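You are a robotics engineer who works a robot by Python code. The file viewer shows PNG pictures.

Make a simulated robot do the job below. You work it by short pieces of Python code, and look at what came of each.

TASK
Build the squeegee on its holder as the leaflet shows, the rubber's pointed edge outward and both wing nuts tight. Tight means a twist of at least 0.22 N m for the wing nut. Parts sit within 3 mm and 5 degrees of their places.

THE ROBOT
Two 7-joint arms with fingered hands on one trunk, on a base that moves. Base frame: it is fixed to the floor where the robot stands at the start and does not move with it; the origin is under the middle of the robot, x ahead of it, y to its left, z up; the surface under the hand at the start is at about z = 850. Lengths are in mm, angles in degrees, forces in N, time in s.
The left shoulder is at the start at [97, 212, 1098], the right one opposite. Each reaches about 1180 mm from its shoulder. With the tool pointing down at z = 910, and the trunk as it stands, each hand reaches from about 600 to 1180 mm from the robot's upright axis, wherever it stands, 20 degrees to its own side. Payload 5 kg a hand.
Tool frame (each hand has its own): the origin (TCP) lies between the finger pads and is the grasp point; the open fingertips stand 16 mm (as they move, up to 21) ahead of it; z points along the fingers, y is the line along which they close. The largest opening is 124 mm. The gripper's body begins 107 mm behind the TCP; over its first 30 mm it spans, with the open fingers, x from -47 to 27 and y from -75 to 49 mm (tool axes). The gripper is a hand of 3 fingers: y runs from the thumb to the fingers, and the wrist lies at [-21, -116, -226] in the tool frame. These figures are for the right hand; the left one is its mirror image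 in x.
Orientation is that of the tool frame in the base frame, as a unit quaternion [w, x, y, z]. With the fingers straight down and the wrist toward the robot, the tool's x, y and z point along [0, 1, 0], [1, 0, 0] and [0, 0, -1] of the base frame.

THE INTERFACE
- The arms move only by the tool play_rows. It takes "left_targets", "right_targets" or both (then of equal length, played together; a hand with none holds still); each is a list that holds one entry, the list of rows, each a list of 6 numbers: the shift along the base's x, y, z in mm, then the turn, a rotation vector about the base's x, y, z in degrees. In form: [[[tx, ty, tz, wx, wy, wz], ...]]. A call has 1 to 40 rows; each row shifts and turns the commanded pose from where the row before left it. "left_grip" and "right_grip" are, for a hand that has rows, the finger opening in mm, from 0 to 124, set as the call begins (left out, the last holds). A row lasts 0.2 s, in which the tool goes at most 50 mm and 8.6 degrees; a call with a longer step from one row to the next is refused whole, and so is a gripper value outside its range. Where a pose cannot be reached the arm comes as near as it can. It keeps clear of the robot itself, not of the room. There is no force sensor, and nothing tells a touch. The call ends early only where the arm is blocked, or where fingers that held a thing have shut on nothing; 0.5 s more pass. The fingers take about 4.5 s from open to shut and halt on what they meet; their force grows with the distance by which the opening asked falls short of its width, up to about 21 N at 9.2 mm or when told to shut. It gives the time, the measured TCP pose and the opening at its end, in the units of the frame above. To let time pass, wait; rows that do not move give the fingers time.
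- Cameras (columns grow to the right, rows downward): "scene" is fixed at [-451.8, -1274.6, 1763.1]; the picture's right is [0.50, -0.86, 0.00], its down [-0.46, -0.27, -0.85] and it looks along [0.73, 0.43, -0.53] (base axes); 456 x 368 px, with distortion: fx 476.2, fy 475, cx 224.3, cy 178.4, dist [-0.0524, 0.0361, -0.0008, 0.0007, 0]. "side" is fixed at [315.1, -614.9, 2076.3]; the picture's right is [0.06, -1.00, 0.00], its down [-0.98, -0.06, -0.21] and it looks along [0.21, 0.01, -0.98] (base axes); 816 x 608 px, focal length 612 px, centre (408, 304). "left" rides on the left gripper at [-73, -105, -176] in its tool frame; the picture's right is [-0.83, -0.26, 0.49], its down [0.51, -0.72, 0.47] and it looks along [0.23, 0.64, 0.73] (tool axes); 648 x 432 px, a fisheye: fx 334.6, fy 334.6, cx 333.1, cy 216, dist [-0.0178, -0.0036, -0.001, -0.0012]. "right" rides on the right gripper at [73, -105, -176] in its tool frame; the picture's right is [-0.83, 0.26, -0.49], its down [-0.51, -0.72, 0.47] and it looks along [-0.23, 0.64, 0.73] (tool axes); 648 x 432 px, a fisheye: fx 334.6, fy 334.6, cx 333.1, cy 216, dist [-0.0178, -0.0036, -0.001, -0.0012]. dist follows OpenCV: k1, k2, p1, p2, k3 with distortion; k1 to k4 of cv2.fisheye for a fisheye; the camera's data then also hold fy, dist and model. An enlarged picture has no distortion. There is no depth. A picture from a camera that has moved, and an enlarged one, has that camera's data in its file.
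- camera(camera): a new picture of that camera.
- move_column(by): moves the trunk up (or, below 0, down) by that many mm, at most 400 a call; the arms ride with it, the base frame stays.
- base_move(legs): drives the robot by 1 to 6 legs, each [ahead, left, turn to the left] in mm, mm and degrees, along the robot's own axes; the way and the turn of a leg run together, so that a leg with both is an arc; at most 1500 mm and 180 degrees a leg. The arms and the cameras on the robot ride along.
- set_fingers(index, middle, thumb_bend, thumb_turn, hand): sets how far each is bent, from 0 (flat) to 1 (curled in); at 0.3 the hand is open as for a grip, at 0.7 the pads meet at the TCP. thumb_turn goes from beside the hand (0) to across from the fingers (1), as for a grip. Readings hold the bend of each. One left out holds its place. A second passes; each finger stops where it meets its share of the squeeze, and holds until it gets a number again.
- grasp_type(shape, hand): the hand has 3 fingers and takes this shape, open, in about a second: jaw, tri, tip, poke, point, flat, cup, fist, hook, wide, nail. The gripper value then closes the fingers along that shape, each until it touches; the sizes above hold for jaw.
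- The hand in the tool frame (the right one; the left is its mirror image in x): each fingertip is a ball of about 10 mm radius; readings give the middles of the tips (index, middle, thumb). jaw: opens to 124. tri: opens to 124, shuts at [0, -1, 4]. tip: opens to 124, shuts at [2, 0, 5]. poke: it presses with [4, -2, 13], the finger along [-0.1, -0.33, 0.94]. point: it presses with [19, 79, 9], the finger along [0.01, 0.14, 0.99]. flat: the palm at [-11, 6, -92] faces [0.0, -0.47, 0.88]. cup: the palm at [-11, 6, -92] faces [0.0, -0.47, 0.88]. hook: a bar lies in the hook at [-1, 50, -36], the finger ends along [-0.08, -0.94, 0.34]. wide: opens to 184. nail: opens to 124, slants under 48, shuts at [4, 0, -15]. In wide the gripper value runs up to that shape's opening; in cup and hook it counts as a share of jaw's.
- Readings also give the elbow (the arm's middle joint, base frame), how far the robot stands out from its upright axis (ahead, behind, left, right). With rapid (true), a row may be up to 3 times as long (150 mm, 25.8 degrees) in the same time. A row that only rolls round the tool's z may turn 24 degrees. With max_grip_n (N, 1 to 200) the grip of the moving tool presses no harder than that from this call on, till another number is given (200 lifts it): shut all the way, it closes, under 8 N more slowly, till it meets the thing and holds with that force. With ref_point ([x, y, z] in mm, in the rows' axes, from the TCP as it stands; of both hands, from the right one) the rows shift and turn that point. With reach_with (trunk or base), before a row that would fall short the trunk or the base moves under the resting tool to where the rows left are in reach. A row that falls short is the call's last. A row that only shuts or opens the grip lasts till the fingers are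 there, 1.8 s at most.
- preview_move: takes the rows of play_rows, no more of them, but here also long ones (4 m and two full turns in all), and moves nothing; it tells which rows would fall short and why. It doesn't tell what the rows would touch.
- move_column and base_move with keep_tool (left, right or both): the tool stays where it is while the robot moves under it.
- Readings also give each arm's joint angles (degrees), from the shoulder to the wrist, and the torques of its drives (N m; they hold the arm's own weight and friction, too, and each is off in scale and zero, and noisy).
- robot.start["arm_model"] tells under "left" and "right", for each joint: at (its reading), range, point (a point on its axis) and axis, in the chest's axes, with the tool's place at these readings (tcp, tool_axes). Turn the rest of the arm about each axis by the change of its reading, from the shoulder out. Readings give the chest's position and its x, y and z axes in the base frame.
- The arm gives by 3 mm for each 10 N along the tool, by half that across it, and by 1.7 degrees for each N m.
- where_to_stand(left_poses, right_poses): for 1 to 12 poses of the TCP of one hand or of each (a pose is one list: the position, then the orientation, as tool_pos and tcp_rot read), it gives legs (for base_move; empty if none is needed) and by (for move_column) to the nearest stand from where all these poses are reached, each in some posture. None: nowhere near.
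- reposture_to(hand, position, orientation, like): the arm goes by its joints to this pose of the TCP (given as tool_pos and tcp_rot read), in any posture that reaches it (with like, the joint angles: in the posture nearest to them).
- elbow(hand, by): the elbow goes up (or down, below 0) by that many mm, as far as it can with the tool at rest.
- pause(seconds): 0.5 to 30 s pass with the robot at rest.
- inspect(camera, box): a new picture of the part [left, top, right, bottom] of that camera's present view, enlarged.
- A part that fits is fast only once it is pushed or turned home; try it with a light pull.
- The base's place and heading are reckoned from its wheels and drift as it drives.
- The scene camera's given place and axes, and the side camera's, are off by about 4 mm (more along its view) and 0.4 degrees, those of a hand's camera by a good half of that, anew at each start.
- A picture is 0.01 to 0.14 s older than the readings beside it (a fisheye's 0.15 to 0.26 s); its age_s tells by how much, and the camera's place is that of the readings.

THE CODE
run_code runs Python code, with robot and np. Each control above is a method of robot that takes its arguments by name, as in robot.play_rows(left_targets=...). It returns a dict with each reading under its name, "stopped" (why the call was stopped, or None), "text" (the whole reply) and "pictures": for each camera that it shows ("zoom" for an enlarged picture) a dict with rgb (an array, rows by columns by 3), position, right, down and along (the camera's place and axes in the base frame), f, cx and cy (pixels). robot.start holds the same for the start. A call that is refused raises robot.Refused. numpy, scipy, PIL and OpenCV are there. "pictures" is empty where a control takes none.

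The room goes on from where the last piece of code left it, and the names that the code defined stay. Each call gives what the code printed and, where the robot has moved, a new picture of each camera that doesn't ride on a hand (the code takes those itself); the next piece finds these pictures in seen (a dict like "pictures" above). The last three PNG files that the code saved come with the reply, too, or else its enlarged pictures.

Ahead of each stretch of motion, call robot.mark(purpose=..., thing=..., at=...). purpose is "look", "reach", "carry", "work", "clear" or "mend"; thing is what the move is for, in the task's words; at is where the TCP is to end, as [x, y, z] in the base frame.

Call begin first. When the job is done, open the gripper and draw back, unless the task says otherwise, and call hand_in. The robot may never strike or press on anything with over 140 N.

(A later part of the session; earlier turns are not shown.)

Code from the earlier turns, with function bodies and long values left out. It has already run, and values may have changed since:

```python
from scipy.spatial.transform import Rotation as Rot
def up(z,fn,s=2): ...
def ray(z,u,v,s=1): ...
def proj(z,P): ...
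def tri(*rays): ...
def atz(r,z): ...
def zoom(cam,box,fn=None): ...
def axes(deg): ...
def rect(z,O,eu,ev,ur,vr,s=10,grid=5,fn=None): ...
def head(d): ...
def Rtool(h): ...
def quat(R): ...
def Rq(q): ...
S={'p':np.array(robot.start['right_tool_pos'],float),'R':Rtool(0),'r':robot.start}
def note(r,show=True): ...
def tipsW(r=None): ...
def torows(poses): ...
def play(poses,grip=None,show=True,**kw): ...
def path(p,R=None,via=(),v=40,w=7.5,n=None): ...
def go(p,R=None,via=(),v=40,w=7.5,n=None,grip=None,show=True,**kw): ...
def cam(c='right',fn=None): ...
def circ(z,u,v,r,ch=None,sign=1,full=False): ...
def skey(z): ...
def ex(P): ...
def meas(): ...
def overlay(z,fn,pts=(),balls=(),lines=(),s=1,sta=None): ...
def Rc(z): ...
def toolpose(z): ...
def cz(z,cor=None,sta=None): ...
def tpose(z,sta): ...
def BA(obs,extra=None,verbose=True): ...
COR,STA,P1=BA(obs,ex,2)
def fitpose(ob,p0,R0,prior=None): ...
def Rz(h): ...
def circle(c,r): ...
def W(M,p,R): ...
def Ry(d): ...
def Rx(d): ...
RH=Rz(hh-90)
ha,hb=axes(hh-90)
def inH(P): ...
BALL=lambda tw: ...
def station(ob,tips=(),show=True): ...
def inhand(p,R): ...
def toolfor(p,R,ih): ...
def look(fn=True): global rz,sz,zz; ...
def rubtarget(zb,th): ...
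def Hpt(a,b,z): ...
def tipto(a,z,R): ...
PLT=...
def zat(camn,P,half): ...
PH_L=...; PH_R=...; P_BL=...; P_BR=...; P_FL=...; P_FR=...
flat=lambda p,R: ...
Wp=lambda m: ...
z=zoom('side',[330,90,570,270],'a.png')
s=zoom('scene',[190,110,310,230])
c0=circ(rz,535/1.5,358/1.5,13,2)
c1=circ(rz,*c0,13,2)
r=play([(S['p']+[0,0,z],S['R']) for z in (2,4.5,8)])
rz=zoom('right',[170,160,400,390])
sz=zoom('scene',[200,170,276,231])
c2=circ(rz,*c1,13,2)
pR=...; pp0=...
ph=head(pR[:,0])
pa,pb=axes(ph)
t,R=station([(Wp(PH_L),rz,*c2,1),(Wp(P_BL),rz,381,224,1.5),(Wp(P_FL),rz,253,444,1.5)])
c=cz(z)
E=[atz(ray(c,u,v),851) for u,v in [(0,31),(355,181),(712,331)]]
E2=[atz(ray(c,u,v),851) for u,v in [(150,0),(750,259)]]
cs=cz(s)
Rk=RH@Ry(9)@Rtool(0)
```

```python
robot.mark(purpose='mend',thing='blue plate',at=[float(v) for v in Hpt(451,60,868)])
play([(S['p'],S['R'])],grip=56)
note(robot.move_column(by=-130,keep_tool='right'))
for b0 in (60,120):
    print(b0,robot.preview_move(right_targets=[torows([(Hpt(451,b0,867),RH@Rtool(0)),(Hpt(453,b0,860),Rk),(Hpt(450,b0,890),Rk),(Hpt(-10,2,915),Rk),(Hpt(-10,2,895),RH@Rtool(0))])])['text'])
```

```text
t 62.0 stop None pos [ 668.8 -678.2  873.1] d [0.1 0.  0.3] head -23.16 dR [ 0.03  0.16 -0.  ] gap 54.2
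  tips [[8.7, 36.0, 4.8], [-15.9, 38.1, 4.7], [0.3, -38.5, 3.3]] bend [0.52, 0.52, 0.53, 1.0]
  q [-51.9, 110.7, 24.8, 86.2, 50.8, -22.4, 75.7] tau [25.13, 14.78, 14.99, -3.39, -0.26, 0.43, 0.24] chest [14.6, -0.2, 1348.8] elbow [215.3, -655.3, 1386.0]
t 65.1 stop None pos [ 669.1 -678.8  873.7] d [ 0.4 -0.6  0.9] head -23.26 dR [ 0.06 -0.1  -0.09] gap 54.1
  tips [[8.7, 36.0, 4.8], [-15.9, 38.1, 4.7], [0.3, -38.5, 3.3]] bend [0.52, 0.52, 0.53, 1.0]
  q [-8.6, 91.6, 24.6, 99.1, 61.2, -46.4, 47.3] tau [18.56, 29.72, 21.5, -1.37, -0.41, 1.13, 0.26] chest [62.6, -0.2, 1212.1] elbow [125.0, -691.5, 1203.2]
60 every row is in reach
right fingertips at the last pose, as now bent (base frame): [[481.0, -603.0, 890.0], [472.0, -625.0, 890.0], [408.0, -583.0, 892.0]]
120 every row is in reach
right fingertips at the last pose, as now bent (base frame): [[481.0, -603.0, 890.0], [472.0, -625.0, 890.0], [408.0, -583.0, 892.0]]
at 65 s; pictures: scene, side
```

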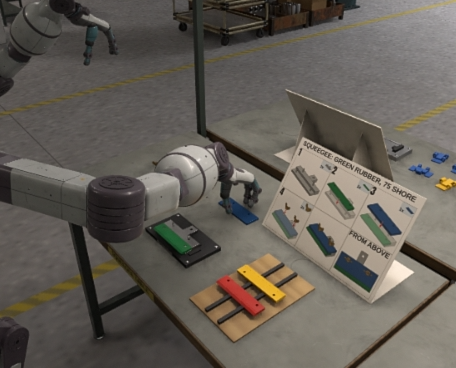

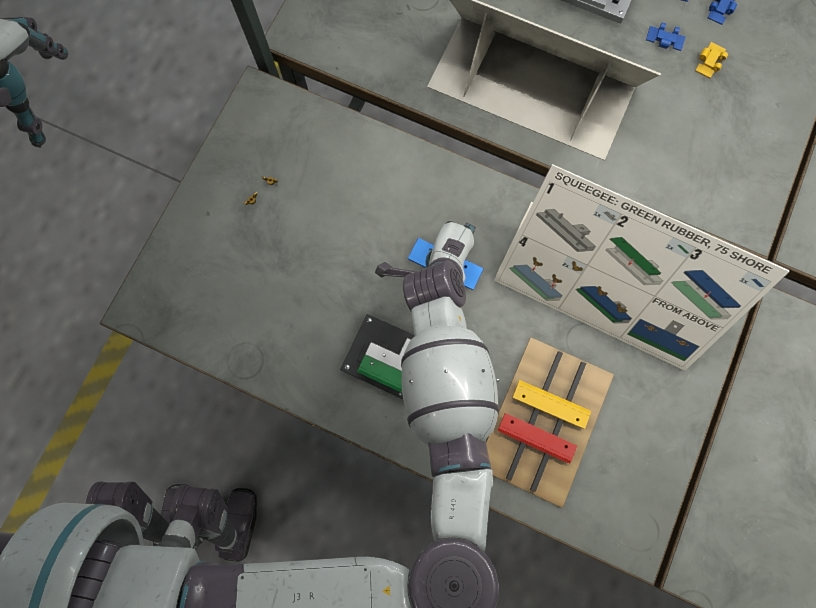

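```python
rz=zoom('right',[170,160,400,390]); q=proj(cz(rz),Wp(PH_L))[0]; c=circ(rz,*q,13,2,full=True); print(q,c)
t,R=station([(Wp(PH_L),rz,c[0],c[1],1)]); off=t-S['p']
Tg=pp0-11.7*pa+2.5*pb; Tg[2]=865.5
go(Tg-off*[1,1,.5],Rz(ph)@Ry(-.5)@Rtool(0),n=2)
play([(S['p'],S['R'])],grip=42,max_grip_n=4)
IH=inhand(pp0,pR); pq=Hpt(462.5,75,858.75)
T,R=toolfor(pq,RH,IH)
r=go(T,R,v=24)
if r['stopped']: S['p'],S['R']=meas()
rz=zoom('right',[170,160,400,390]); sz=zat('scene',pq,35); zz=zat('side',pq,55)
overlay(rz,'a.png',lines=W(PLT,pq,RH),s=1.5);overlay(sz,'b.png',lines=W(PLT,pq,RH),s=2);overlay(zz,'c.png',lines=W(PLT,pq,RH));
```

```text
[342.53 237.11] (344.193359375, 240.09439086914062, 23.657207489013672, 27.62936019897461)
station [ 0.72  0.51  0.14  0.   -0.   -0.  ] res [-0.03 -0.06] 
 true-cmd [-0.79  1.57  0.7 ] [ 0.18  0.14 -0.07]
t 65.7 stop None pos [ 669.8 -675.7  865.3] d [1.42 0.99 0.15] head -22.75 dR [ 0.22 -0.21 -0.09] gap 54.2
  tips [[8.7, 36.0, 4.8], [-15.9, 38.1, 4.7], [0.3, -38.5, 3.3]] bend [0.52, 0.52, 0.53, 1.0]
  q [-9.3, 92.3, 24.0, 98.7, 62.0, -45.1, 47.2] tau [15.96, 28.23, 18.99, -0.1, -0.23, 0.89, 0.32] chest [62.6, -0.1, 1212.1] elbow [124.6, -689.6, 1204.6]
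t 66.8 stop None pos [ 669.3 -675.4  865.7] d [0.92 1.29 0.55] head -22.75 dR [ 0.32 -0.14 -0.08] gap 45.4
  tips [[7.9, 31.4, 4.3], [-15.9, 31.6, 4.2], [-0.4, -34.8, 2.2]] bend [0.56, 0.56, 0.55, 1.0]
  q [-9.2, 92.3, 24.0, 98.7, 62.2, -45.1, 47.1] tau [17.55, 28.07, 19.78, 0.25, -0.71, 0.92, 0.25] chest [62.2, 0.2, 1212.1] elbow [124.6, -689.6, 1204.6]
t 69.6 stop None pos [ 901.4 -693.3  866.4] d [0.33 1.1  1.25] head -20.94 dR [0.17 0.06 0.12] gap 44.8
  tips [[7.9, 31.4, 4.3], [-15.9, 31.6, 4.2], [0.9, -33.8, 3.9]] bend [0.57, 0.56, 0.56, 1.0]
  q [-45.8, 126.8, 41.5, 55.0, 105.6, -30.4, 22.9] tau [34.35, 8.04, 12.11, -7.32, -0.28, 1.42, 0.21] chest [60.2, 0.7, 1211.8] elbow [383.4, -582.6, 1250.0]
at 70 s; pictures: scene, side, a.png, b.png, c.png
```

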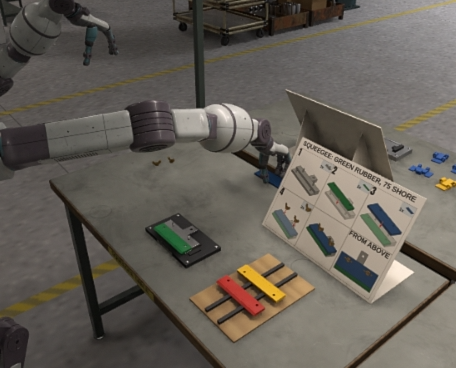

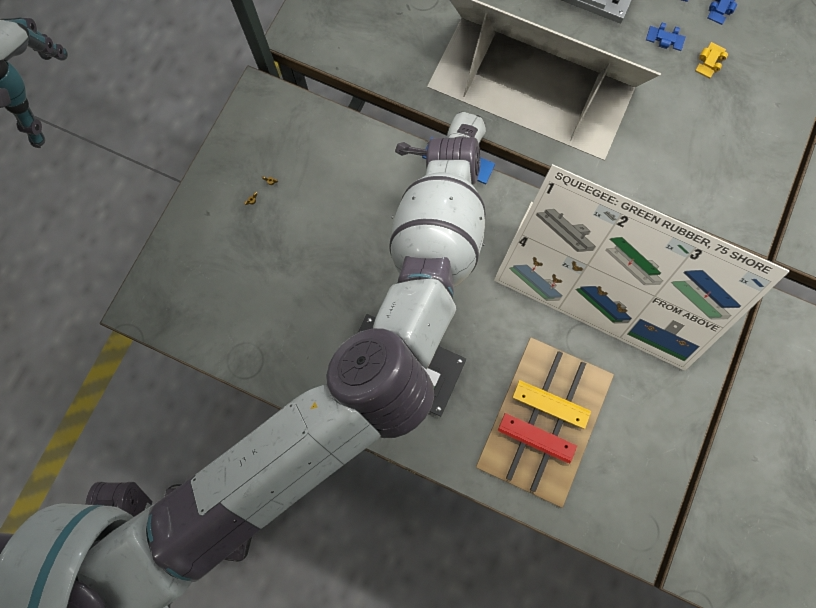

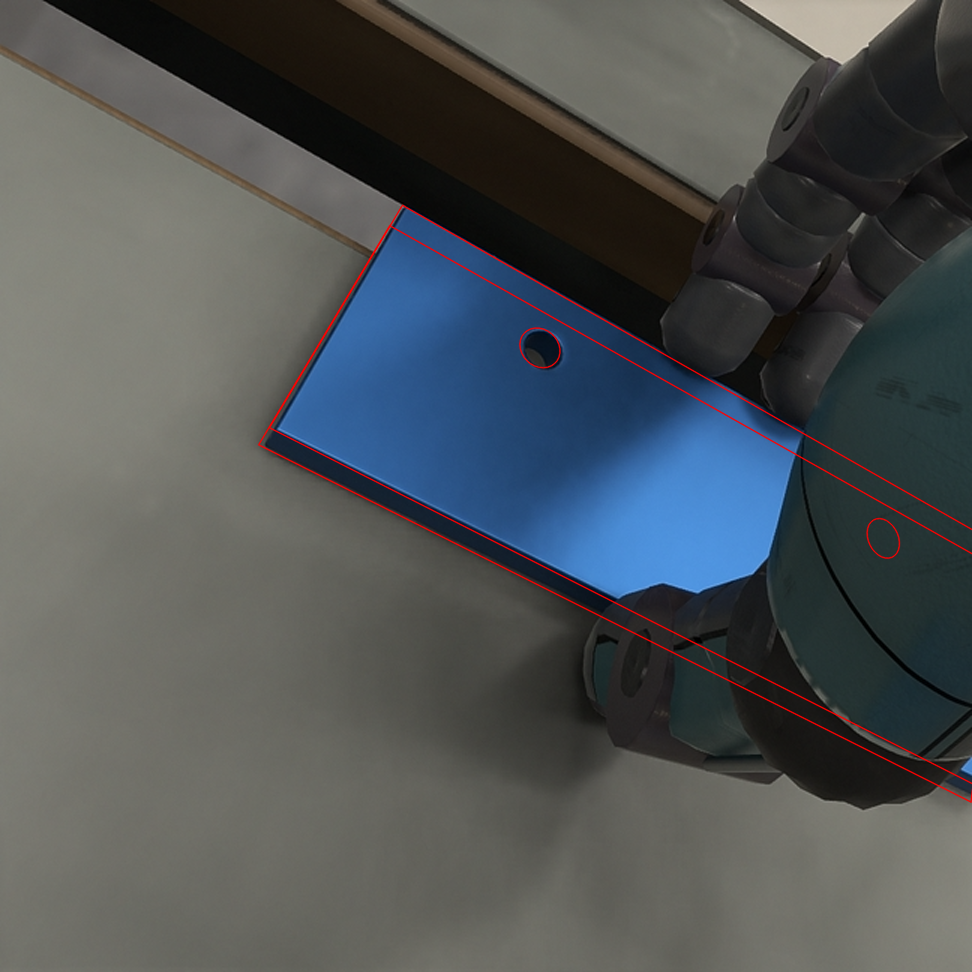

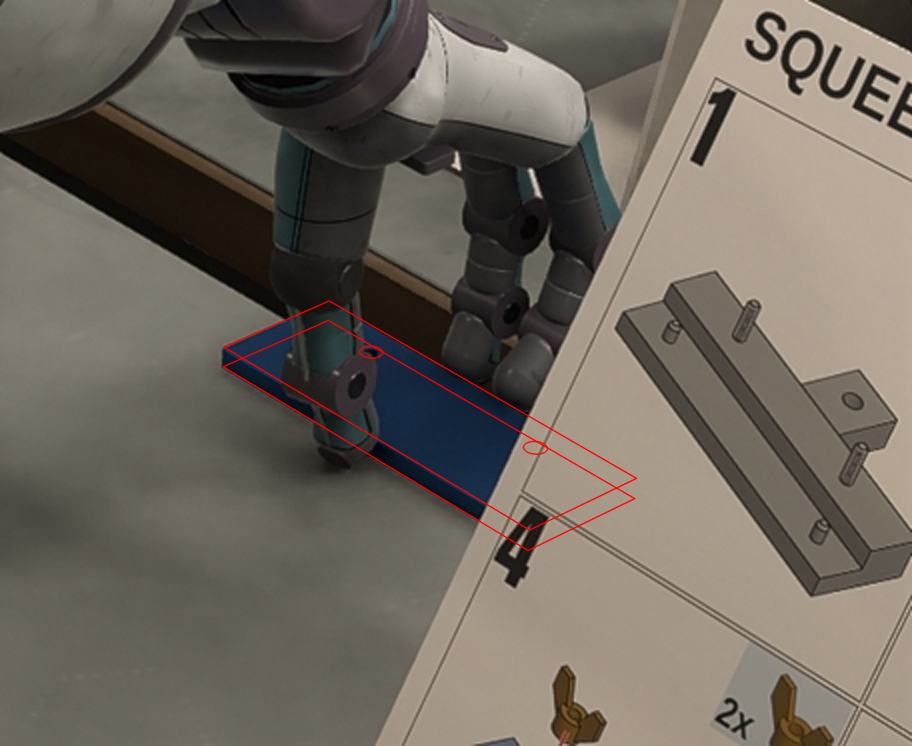

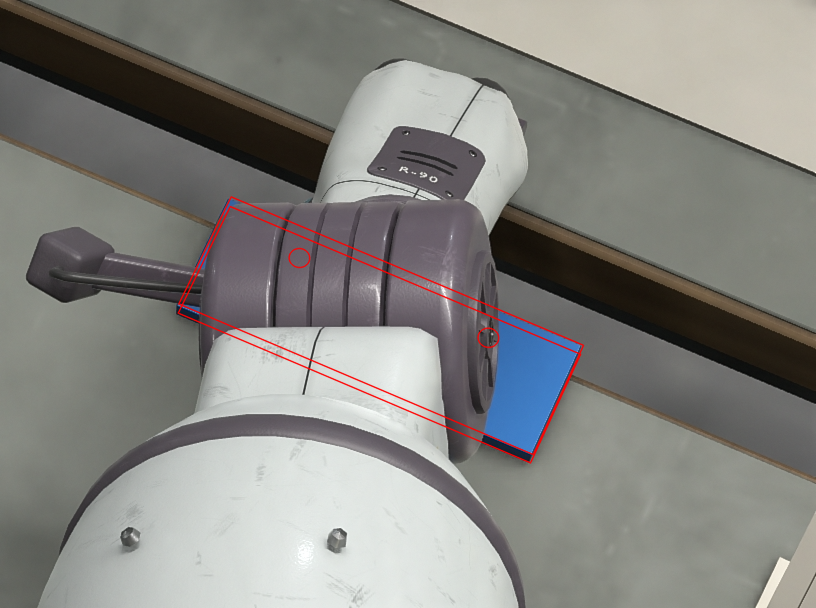

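```python
pp0=pq.copy(); pR=RH.copy(); pa,pb=ha,hb
t,R=station([(Wp(PH_L),rz,543,349,1.5),(Wp(P_BL),rz,405,207,1.5),(Wp(P_FL),rz,277,429,1.5)]); off=t-S['p']
Rk=RH@Ry(9)@Rtool(0)
Tk=Wp([-12.2,2.5,-3.9])-Rk@np.array([0,-1.3,3.9])-off*[1,1,.5]
play([(S['p'],S['R'])],grip=54)
go(Tk,Rk,n=3)
print((tipsW()-pp0)@pR)
play([(S['p'],S['R'])]*3,grip=30,max_grip_n=14)
tw=tipsW();print((tw-pp0)@pR)
rz=zoom('right',[170,160,400,390]); sz=zat('scene',pq,35); zz=zat('side',pq,55)
overlay(rz,'a.png',lines=W(PLT,pq,RH),s=1.5);overlay(sz,'b.png',lines=W(PLT,pq,RH),balls=BALL(tw),s=2);
```

```text
station [ 0.1   0.58  0.05  0.    0.   -0.04] res [ 0.1   0.05  0.14  0.14 -0.27 -0.2 ] 
 true-cmd [-0.02  2.69  2.23] [0.26 0.1  0.07]
t 70.9 stop None pos [ 902.1 -692.1  866.4] d [1.03 2.3  1.25] head -20.94 dR [ 0.05 -0.16  0.12] gap 53.4
  tips [[8.9, 34.8, 5.9], [-15.5, 35.1, 3.7], [0.3, -37.9, 3.0]] bend [0.54, 0.54, 0.52, 1.0]
  q [-45.8, 126.8, 41.4, 55.0, 105.4, -30.1, 23.1] tau [34.21, 9.46, 12.03, -6.36, -0.19, 0.78, 0.22] chest [60.7, 0.4, 1211.7] elbow [383.4, -582.6, 1250.0]
t 72.0 stop None pos [ 900.7 -694.7  859. ] d [-0.86  1.35  1.62] head -20.84 dR [0.07 0.39 0.23] gap 55.0
  tips [[8.9, 34.8, 5.9], [-15.5, 35.1, 3.7], [0.7, -40.0, 3.2]] bend [0.53, 0.54, 0.51, 1.0]
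  q [-52.8, 131.7, 48.8, 41.0, 117.1, -44.1, 8.9] tau [37.63, 4.6, 11.07, -8.51, 0.02, 1.13, 0.34] chest [60.6, 0.2, 1211.7] elbow [418.5, -551.9, 1224.6]
[[ 22.73   9.97 -11.26]
 [ 23.48 -14.43  -9.1 ]
 [-50.6    1.49   3.61]]
t 73.4 stop None pos [ 901.4 -695.1  859.3] d [-0.16  0.95  1.92] head -21.10 dR [ 0.05  0.4  -0.02] gap 42.0
  tips [[8.5, 29.2, 5.7], [-14.7, 28.5, 4.6], [-0.1, -35.9, 3.1]] bend [0.57, 0.57, 0.54, 1.0]
  q [-52.7, 131.7, 48.7, 41.0, 117.0, -44.1, 9.1] tau [38.58, 3.71, 10.21, -8.05, -0.04, 1.06, 0.33] chest [60.5, 0.4, 1211.7] elbow [418.5, -551.9, 1224.6]
[[ 18.07   9.3   -9.85]
 [ 17.55 -13.9   -8.61]
 [-45.74   0.75   3.35]]
at 73 s; pictures: scene, side, a.png, b.png
```

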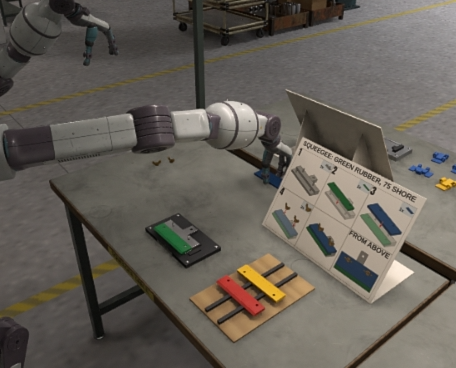

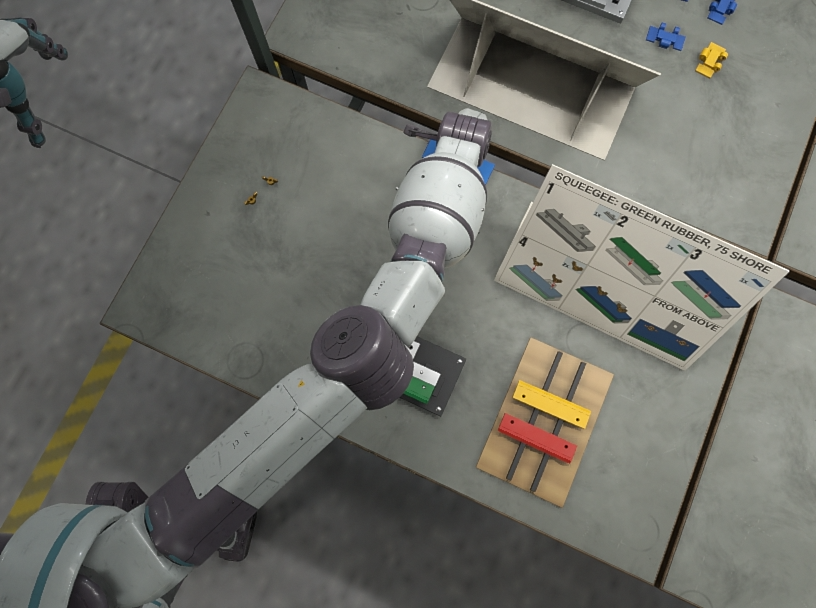

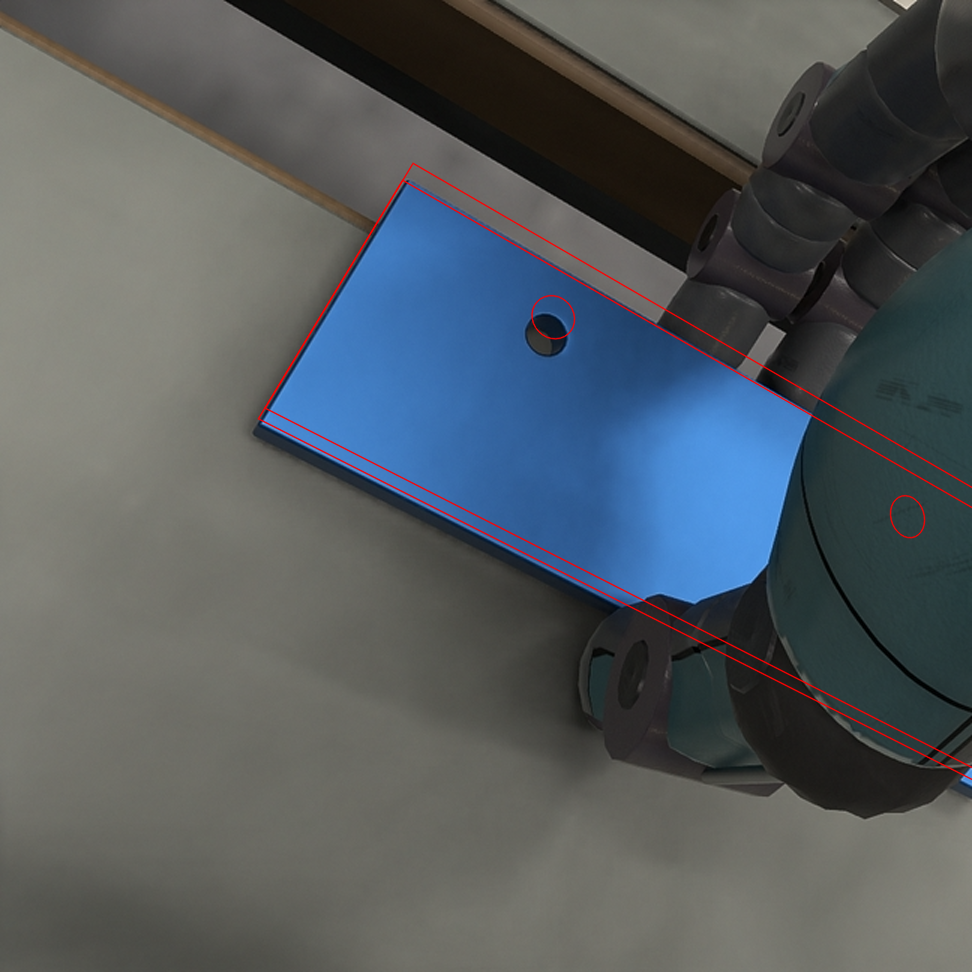

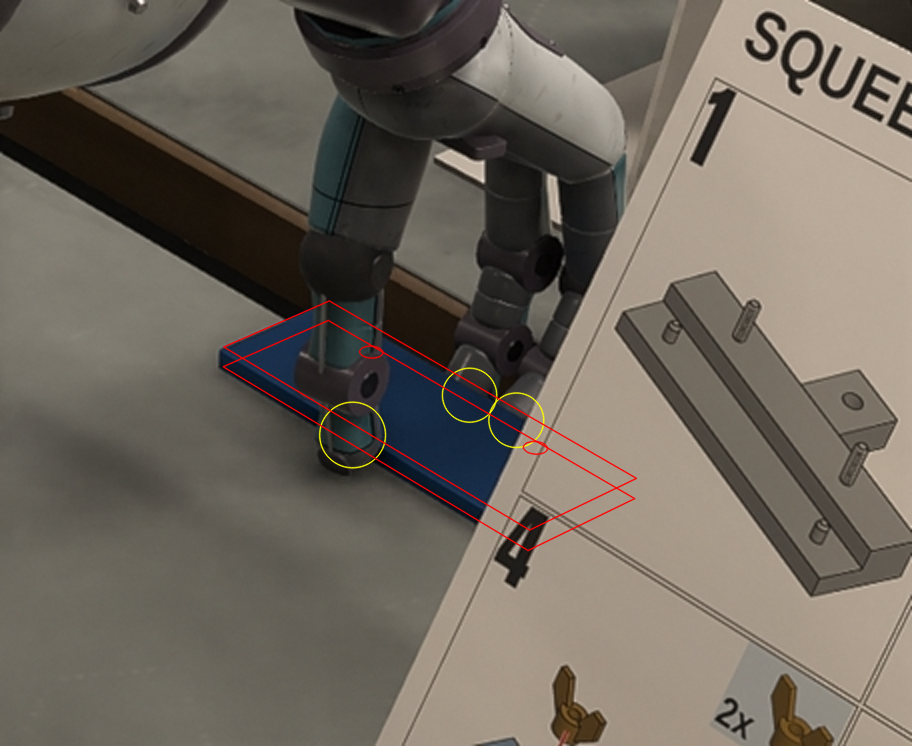

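```python
c0=circ(rz,547/1.5,334/1.5,14,2)
IH=inhand(pp0-1.5*ha-[0,0,.7],pR)
robot.mark(purpose='carry',thing='blue plate',at=[float(v) for v in Hpt(-10,2.5,897)])
r=play([(S['p']+[0,0,z]-a*ha,S['R']) for z,a in ((2,0),(6,1),(11,4))])
if r['stopped']: S['p'],S['R']=meas()
pq=S['p']+S['R']@IH[0]
rz=zoom('right',[170,160,400,390]); sz=zat('scene',pq,35)
print(c0,circ(rz,*c0,14,2))
overlay(rz,'a.png',s=1.5);overlay(sz,'b.png',lines=W(PLT,pq,RH),s=2);
```

```text
t 75.2 stop None pos [ 898.2 -692.9  868.9] d [0.37 1.71 0.52] head -21.00 dR [-0.07  0.16  0.07] gap 33.0
  tips [[9.2, 24.0, 5.6], [-15.6, 24.6, 5.2], [-0.1, -30.1, 4.3]] bend [0.61, 0.6, 0.58, 1.0]
  q [-50.8, 130.7, 47.8, 43.4, 115.7, -44.0, 10.5] tau [40.05, 5.12, 12.36, -8.16, 0.02, 1.07, 0.28] chest [62.5, -0.0, 1212.1] elbow [408.7, -558.7, 1233.7]
(364.1053466796875, 223.65853881835938) (366.22576904296875, 223.03152465820312)
at 75 s; pictures: scene, side, a.png, b.png
```

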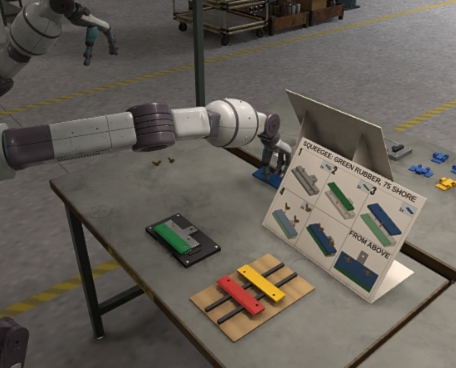

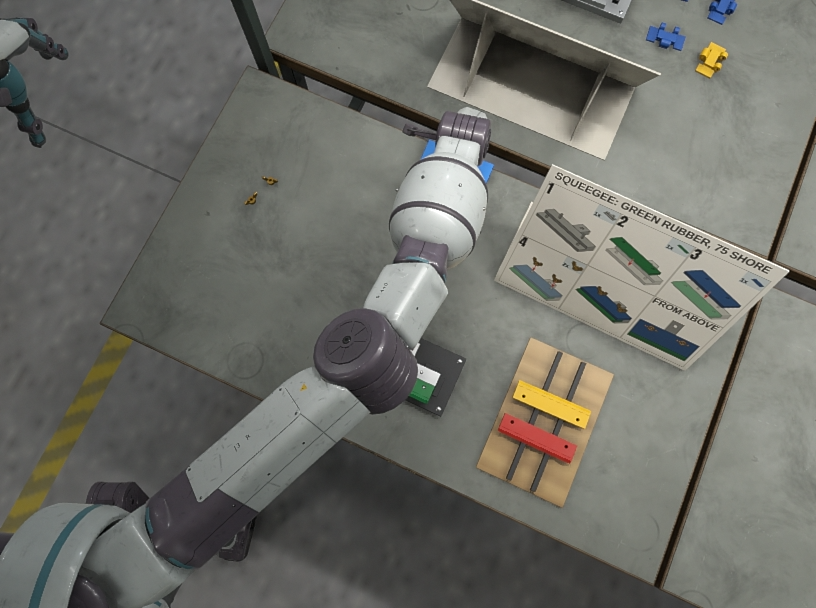

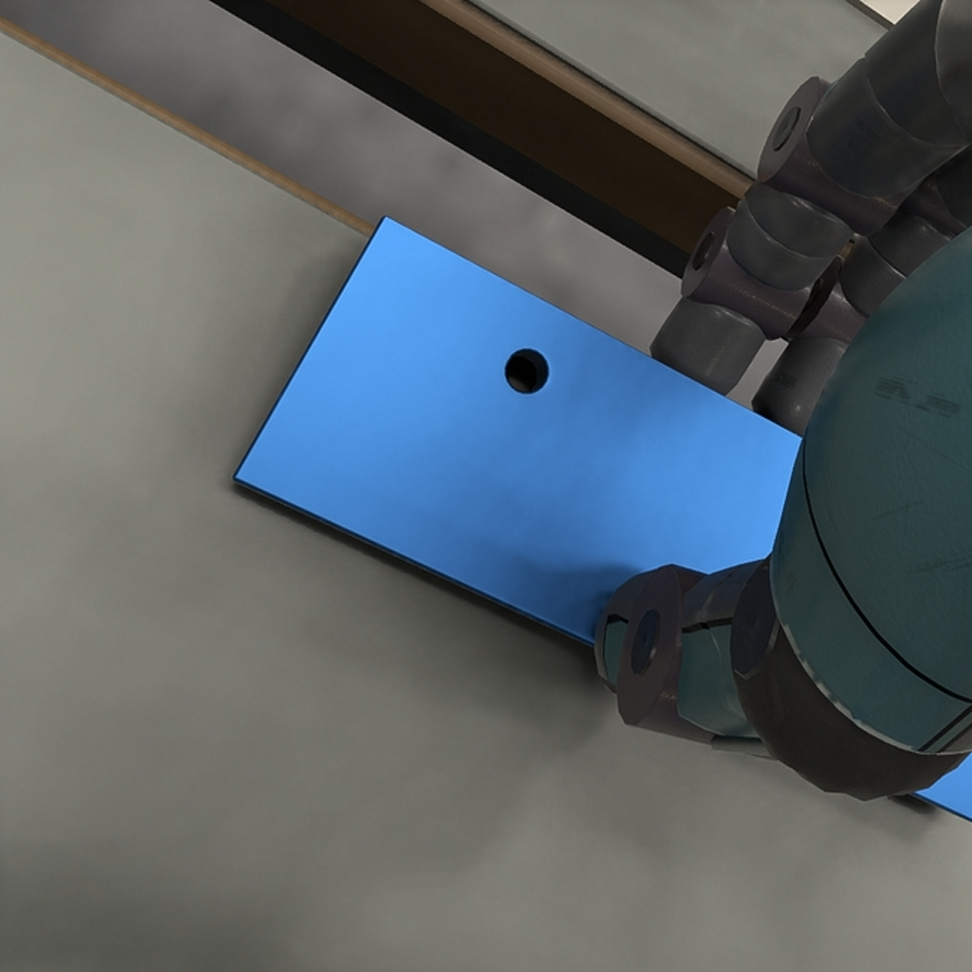

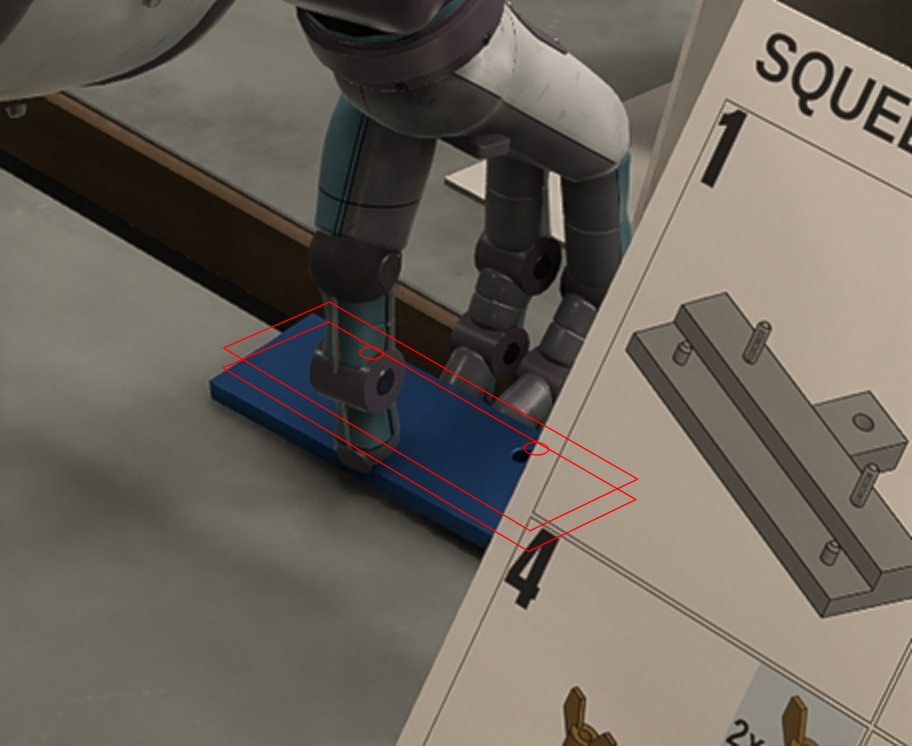

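```python
zz=zat('side',pq,55); tw=tipsW()
STA[skey(rz)]=np.r_[S['p']+off*[1,1,.6]-toolpose(rz)[0],0,0,0]
p2,R2=fitpose([(PH_L,rz,527,371,1.5),(P_BL,rz,385,216,1.5),(P_FL,rz,236,478,1.5),(P_FL,sz,211,381,2),(P_BL,sz,313,315,2),(PH_R,sz,523,454,2)],pq,RH)
print(inH(p2),Rot.from_matrix(RH.T@R2).as_euler('ZXY',degrees=True))
t,R=tpose(rz,STA); tw=t+np.array(S['r']['right_fingertips'])@R.T
print((tw-p2)@R2, inH(tw))
s2_=zat('scene',pq,18); overlay(s2_,'b.png',lines=W(PLT,p2,R2),balls=BALL(tw),s=2.5)
overlay(zz,'c.png',lines=W(PLT,p2,R2))
rq=zoom('right',[290,215,380,335]); overlay(rq,'a.png',balls=BALL(tw),s=1.5,sta=STA);
```

```text
fit res mm [ 0.22 -0.16  0.05  0.17  0.06 -0.18 -0.3   0.07 -0.09  0.01  0.01  0.02]
[[451.09  75.73 867.13]] [ 1.03 -1.99 -9.23]
[[ 18.82  10.82  -9.53]
 [ 18.95 -13.98 -10.06]
 [-32.32   2.16   8.48]] [[471.    86.68 860.37]
 [471.66  61.88 860.73]
 [417.79  77.4  870.24]]
at 75 s; pictures: b.png, c.png, a.png
```

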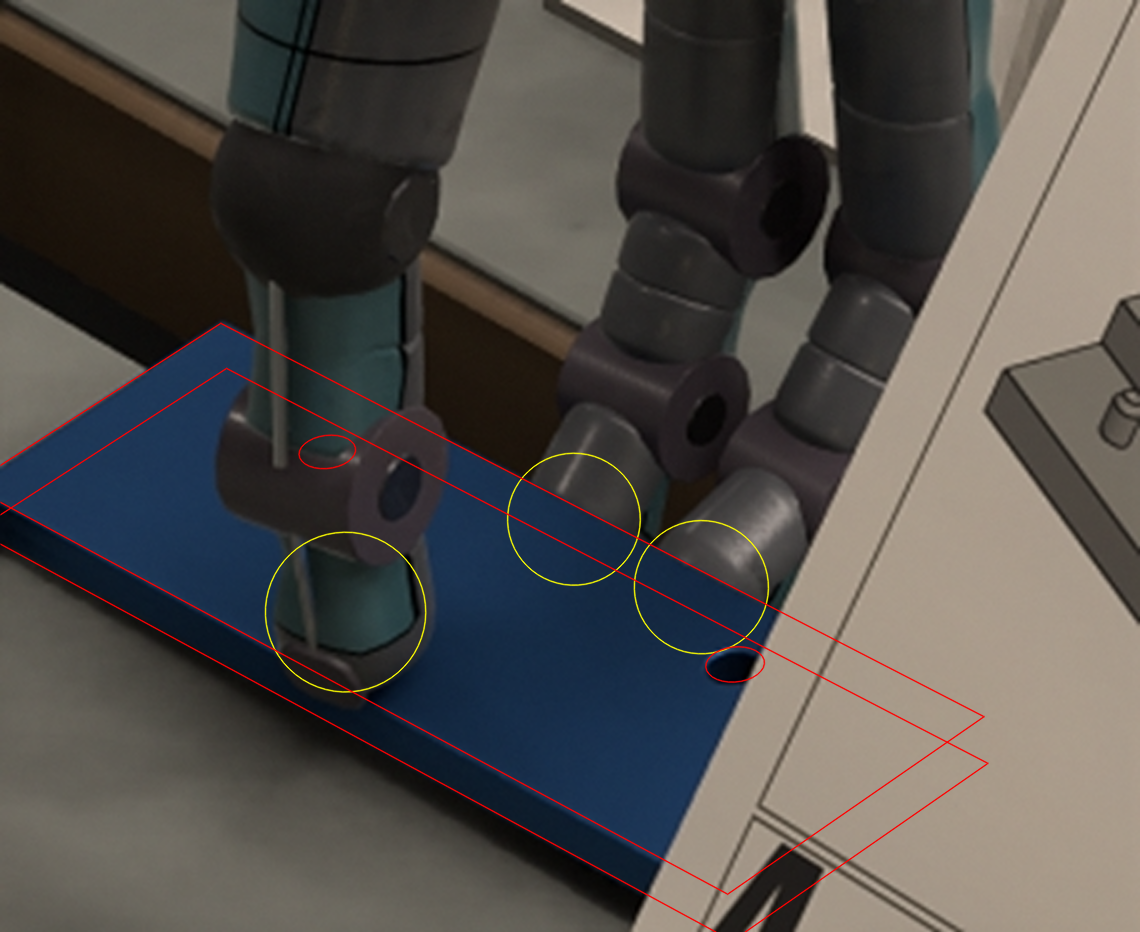

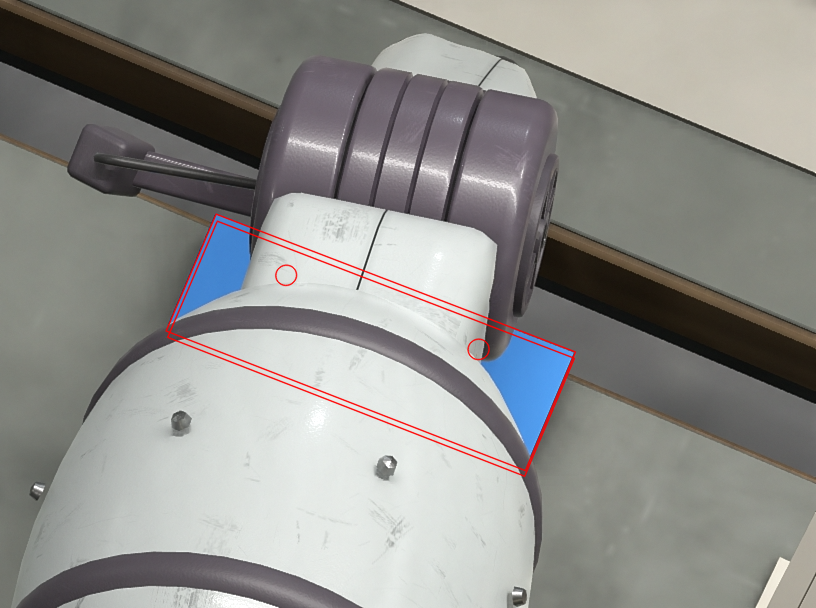

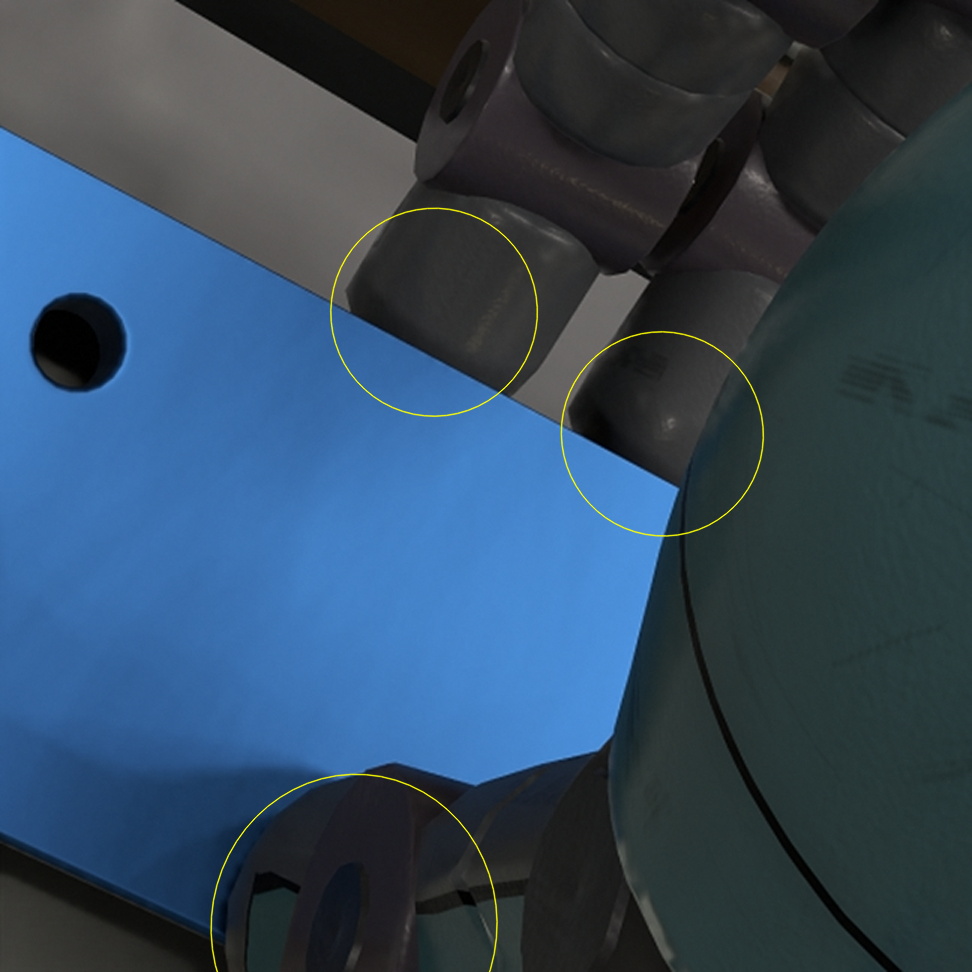

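```python
FLw=p2+R2@np.array(P_FL); FRw=p2+R2@np.array(P_FR)
ra=zat('right',FLw,45); sa=zat('scene',(FLw*.6+FRw*.4),22); za=zat('side',p2+R2@np.array([-12,-70,0]),25)
overlay(ra,'a.png',s=1.3); overlay(sa,'b.png',s=2.5); overlay(za,'c.png',lines=W(PLT,p2,R2)[:1]);
```

```text
at 75 s; pictures: a.png, b.png, c.png
```

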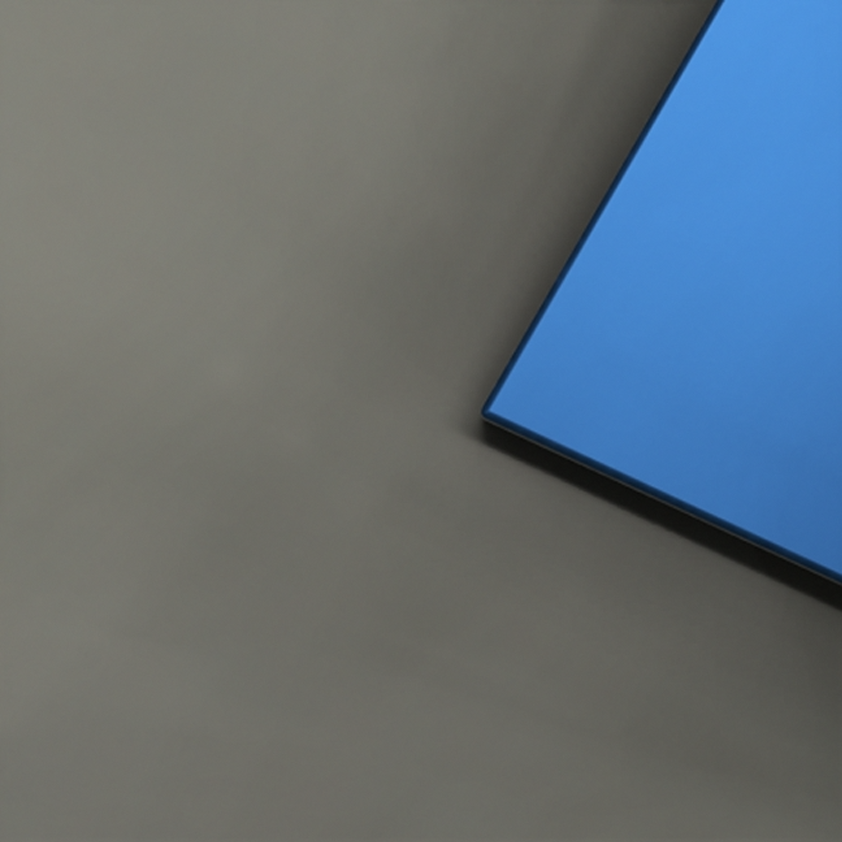

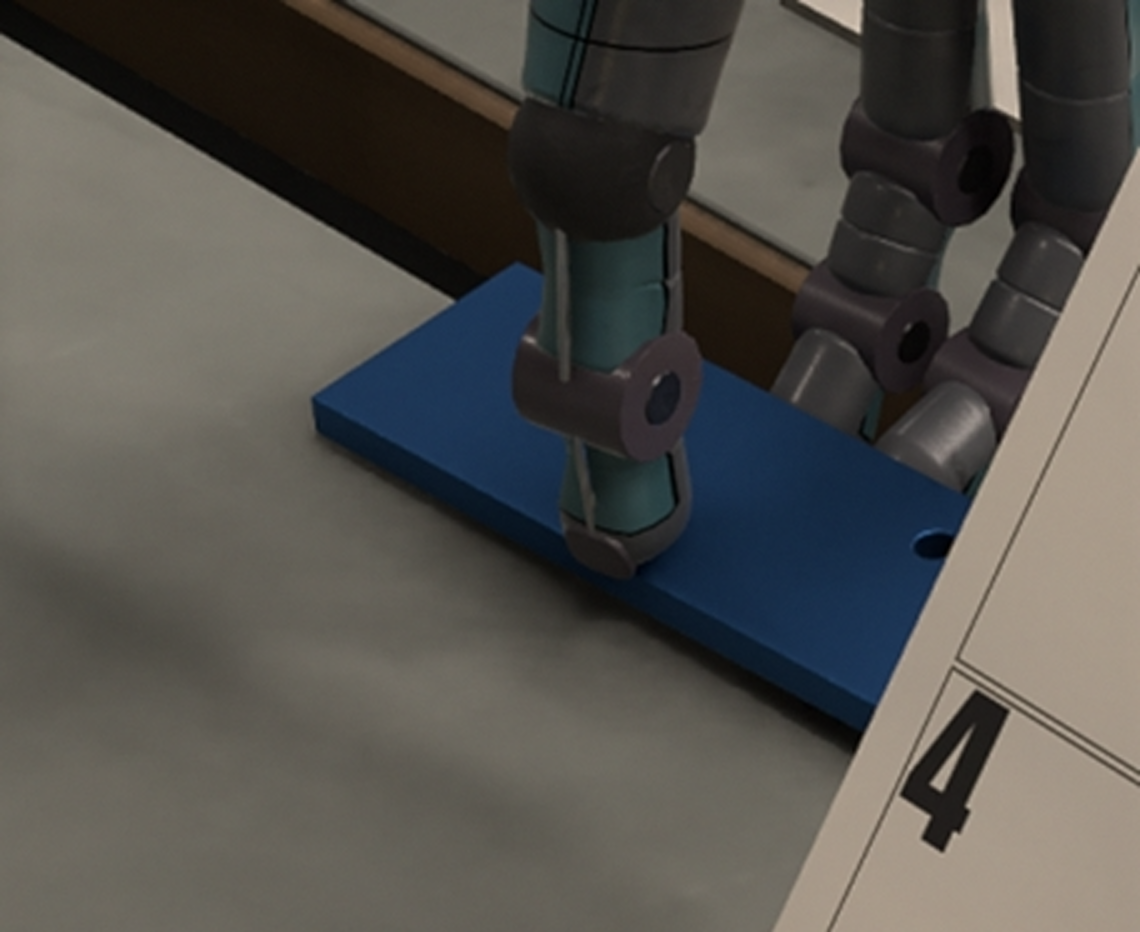

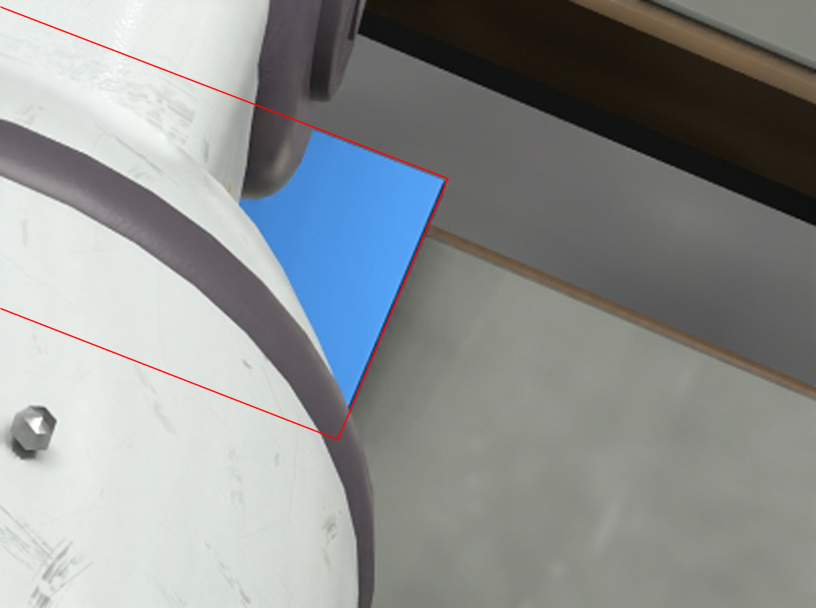

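```python
c0=circ(rz,527/1.5,371/1.5,14.5,2)
IH=inhand(p2,R2)
r=play([(S['p']+[0,0,z]-a*ha-b*hb,S['R']) for z,a,b in ((3,0,0),(8,4,0),(11,18,2),(12,34,5),(12,42,6))])
if r['stopped']: S['p'],S['R']=meas()
pq=S['p']+S['R']@IH[0]; Rq_=S['R']@IH[1]
rz=zoom('right',[170,160,400,390]); sz=zat('scene',pq,30)
print(c0,circ(rz,*c0,14.5,2))
overlay(rz,'a.png',s=1.5);overlay(sz,'b.png',lines=W(PLT,pq,Rq_),s=2);
```

```text
t 76.9 stop None pos [ 856.3 -685.1  878.3] d [-0.18  0.02 -2.08] head -21.01 dR [-0.16  0.1   0.08] gap 30.8
  tips [[9.2, 24.0, 5.6], [-15.9, 23.4, 5.6], [-0.1, -31.2, 4.4]] bend [0.6, 0.6, 0.58, 1.0]
  q [-42.3, 124.6, 42.1, 57.9, 107.8, -41.9, 19.7] tau [36.74, 11.38, 15.23, -7.96, 0.18, 1.01, 0.23] chest [62.7, -0.0, 1212.1] elbow [363.5, -591.1, 1264.3]
(351.25115966796875, 247.5614776611328) (348.457763671875, 249.9684295654297)
at 77 s; pictures: scene, side, a.png, b.png
```

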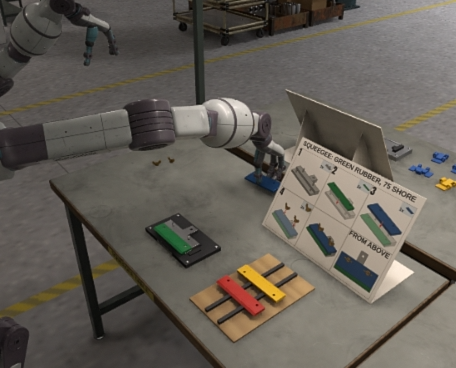

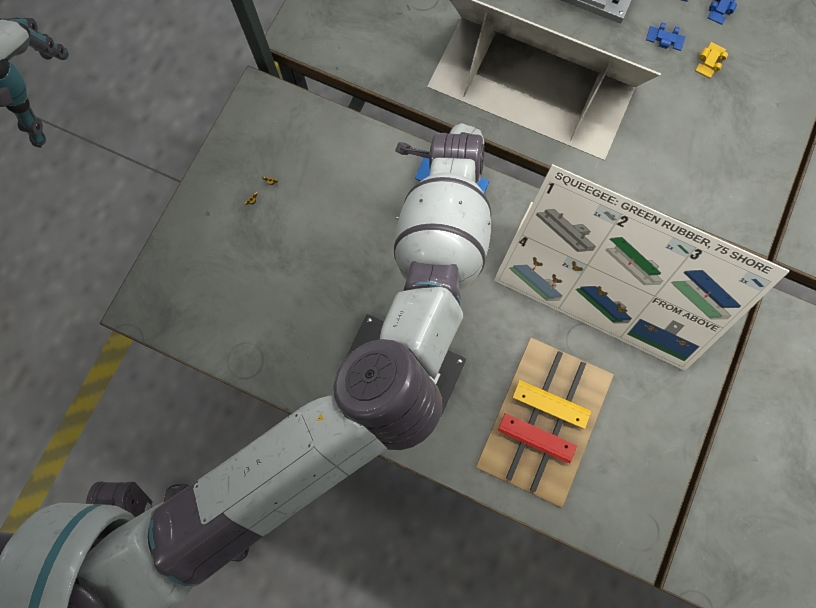

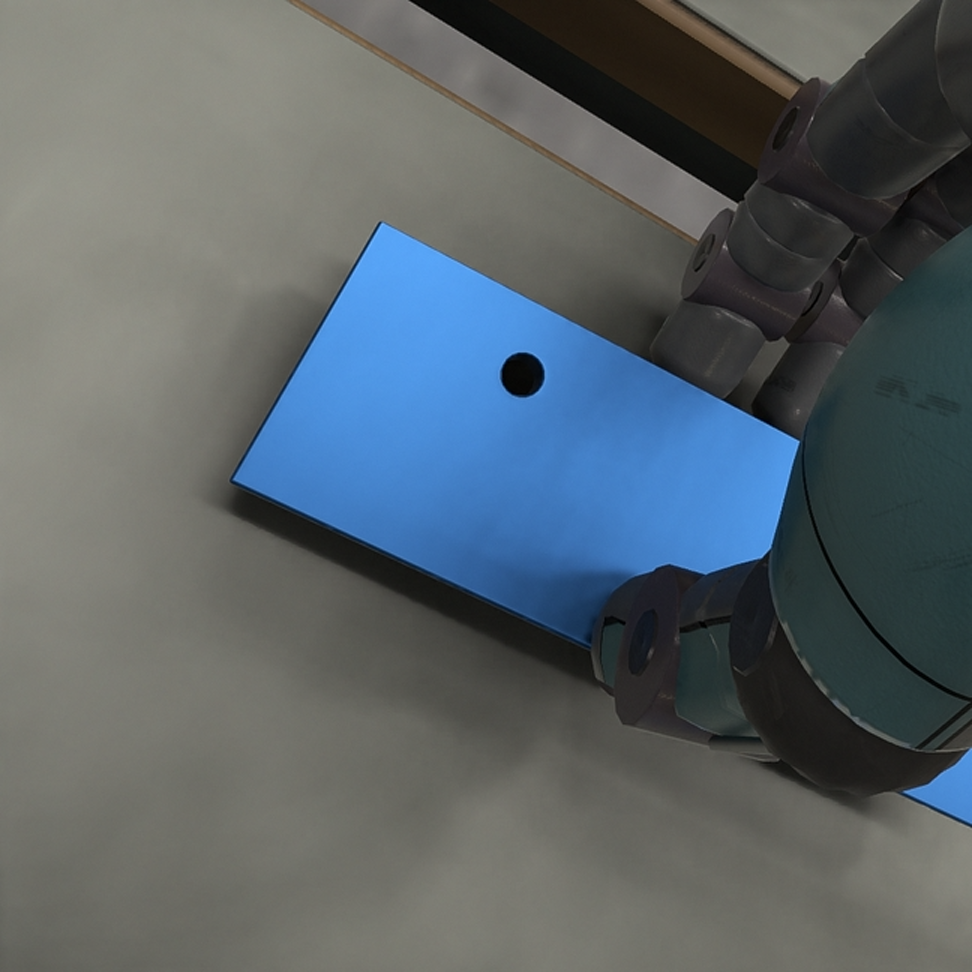

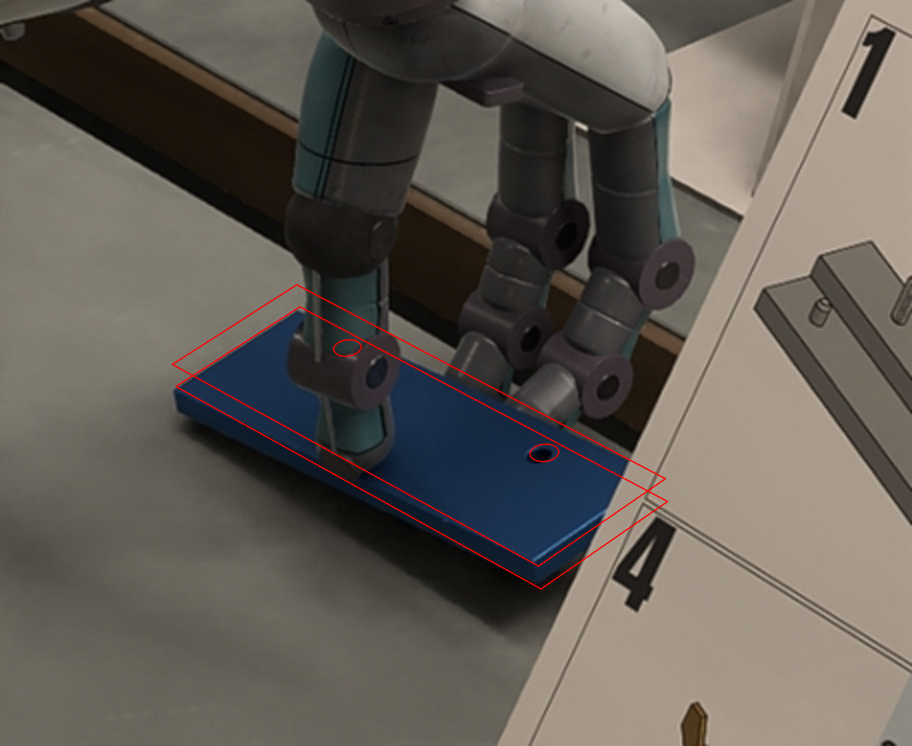

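```python
zz=zat('side',pq,55)
STA[skey(rz)]=np.r_[S['p']+[0,1.2,-.7]-toolpose(rz)[0],0,0,0]*1
p2,R2=fitpose([(PH_L,rz,*circ(rz,*c0,14.5,2),1),(P_BL,rz,381,222,1.5),(P_FL,rz,231,480,1.5),(P_FL,sz,175,389,2),(PH_R,sz,542,454,2),(P_FR,sz,533,561,2)],pq,Rq_)
print(inH(p2),Rot.from_matrix(RH.T@R2).as_euler('ZXY',degrees=True), 'FL bottom',p2+R2@[-37,74.7,-7.5])
t,R=tpose(rz,STA); tw=t+np.array(S['r']['right_fingertips'])@R.T
print((tw-p2)@R2, inH(tw))
s2_=zat('scene',pq-10*ha,24); overlay(s2_,'b.png',lines=W(PLT,p2,R2)[:1],s=2.5)
overlay(zz,'c.png',lines=W(PLT,p2,R2));
```

```text
fit res mm [-0.37  0.1  -0.21  0.56 -0.11 -0.11  0.95 -0.37 -0.34 -0.26  0.17  0.2 ]
[[408.07  68.89 877.35]] [ -0.31  -5.94 -10.42] FL bottom [ 851.18 -604.95  855.62]
[[ 20.03  11.2   -9.64]
 [ 19.15 -13.79 -11.94]
 [-31.76   0.64   8.85]] [[429.57  79.3  870.37]
 [428.99  54.2  870.54]
 [375.24  70.   880.22]]
at 77 s; pictures: b.png, c.png
```

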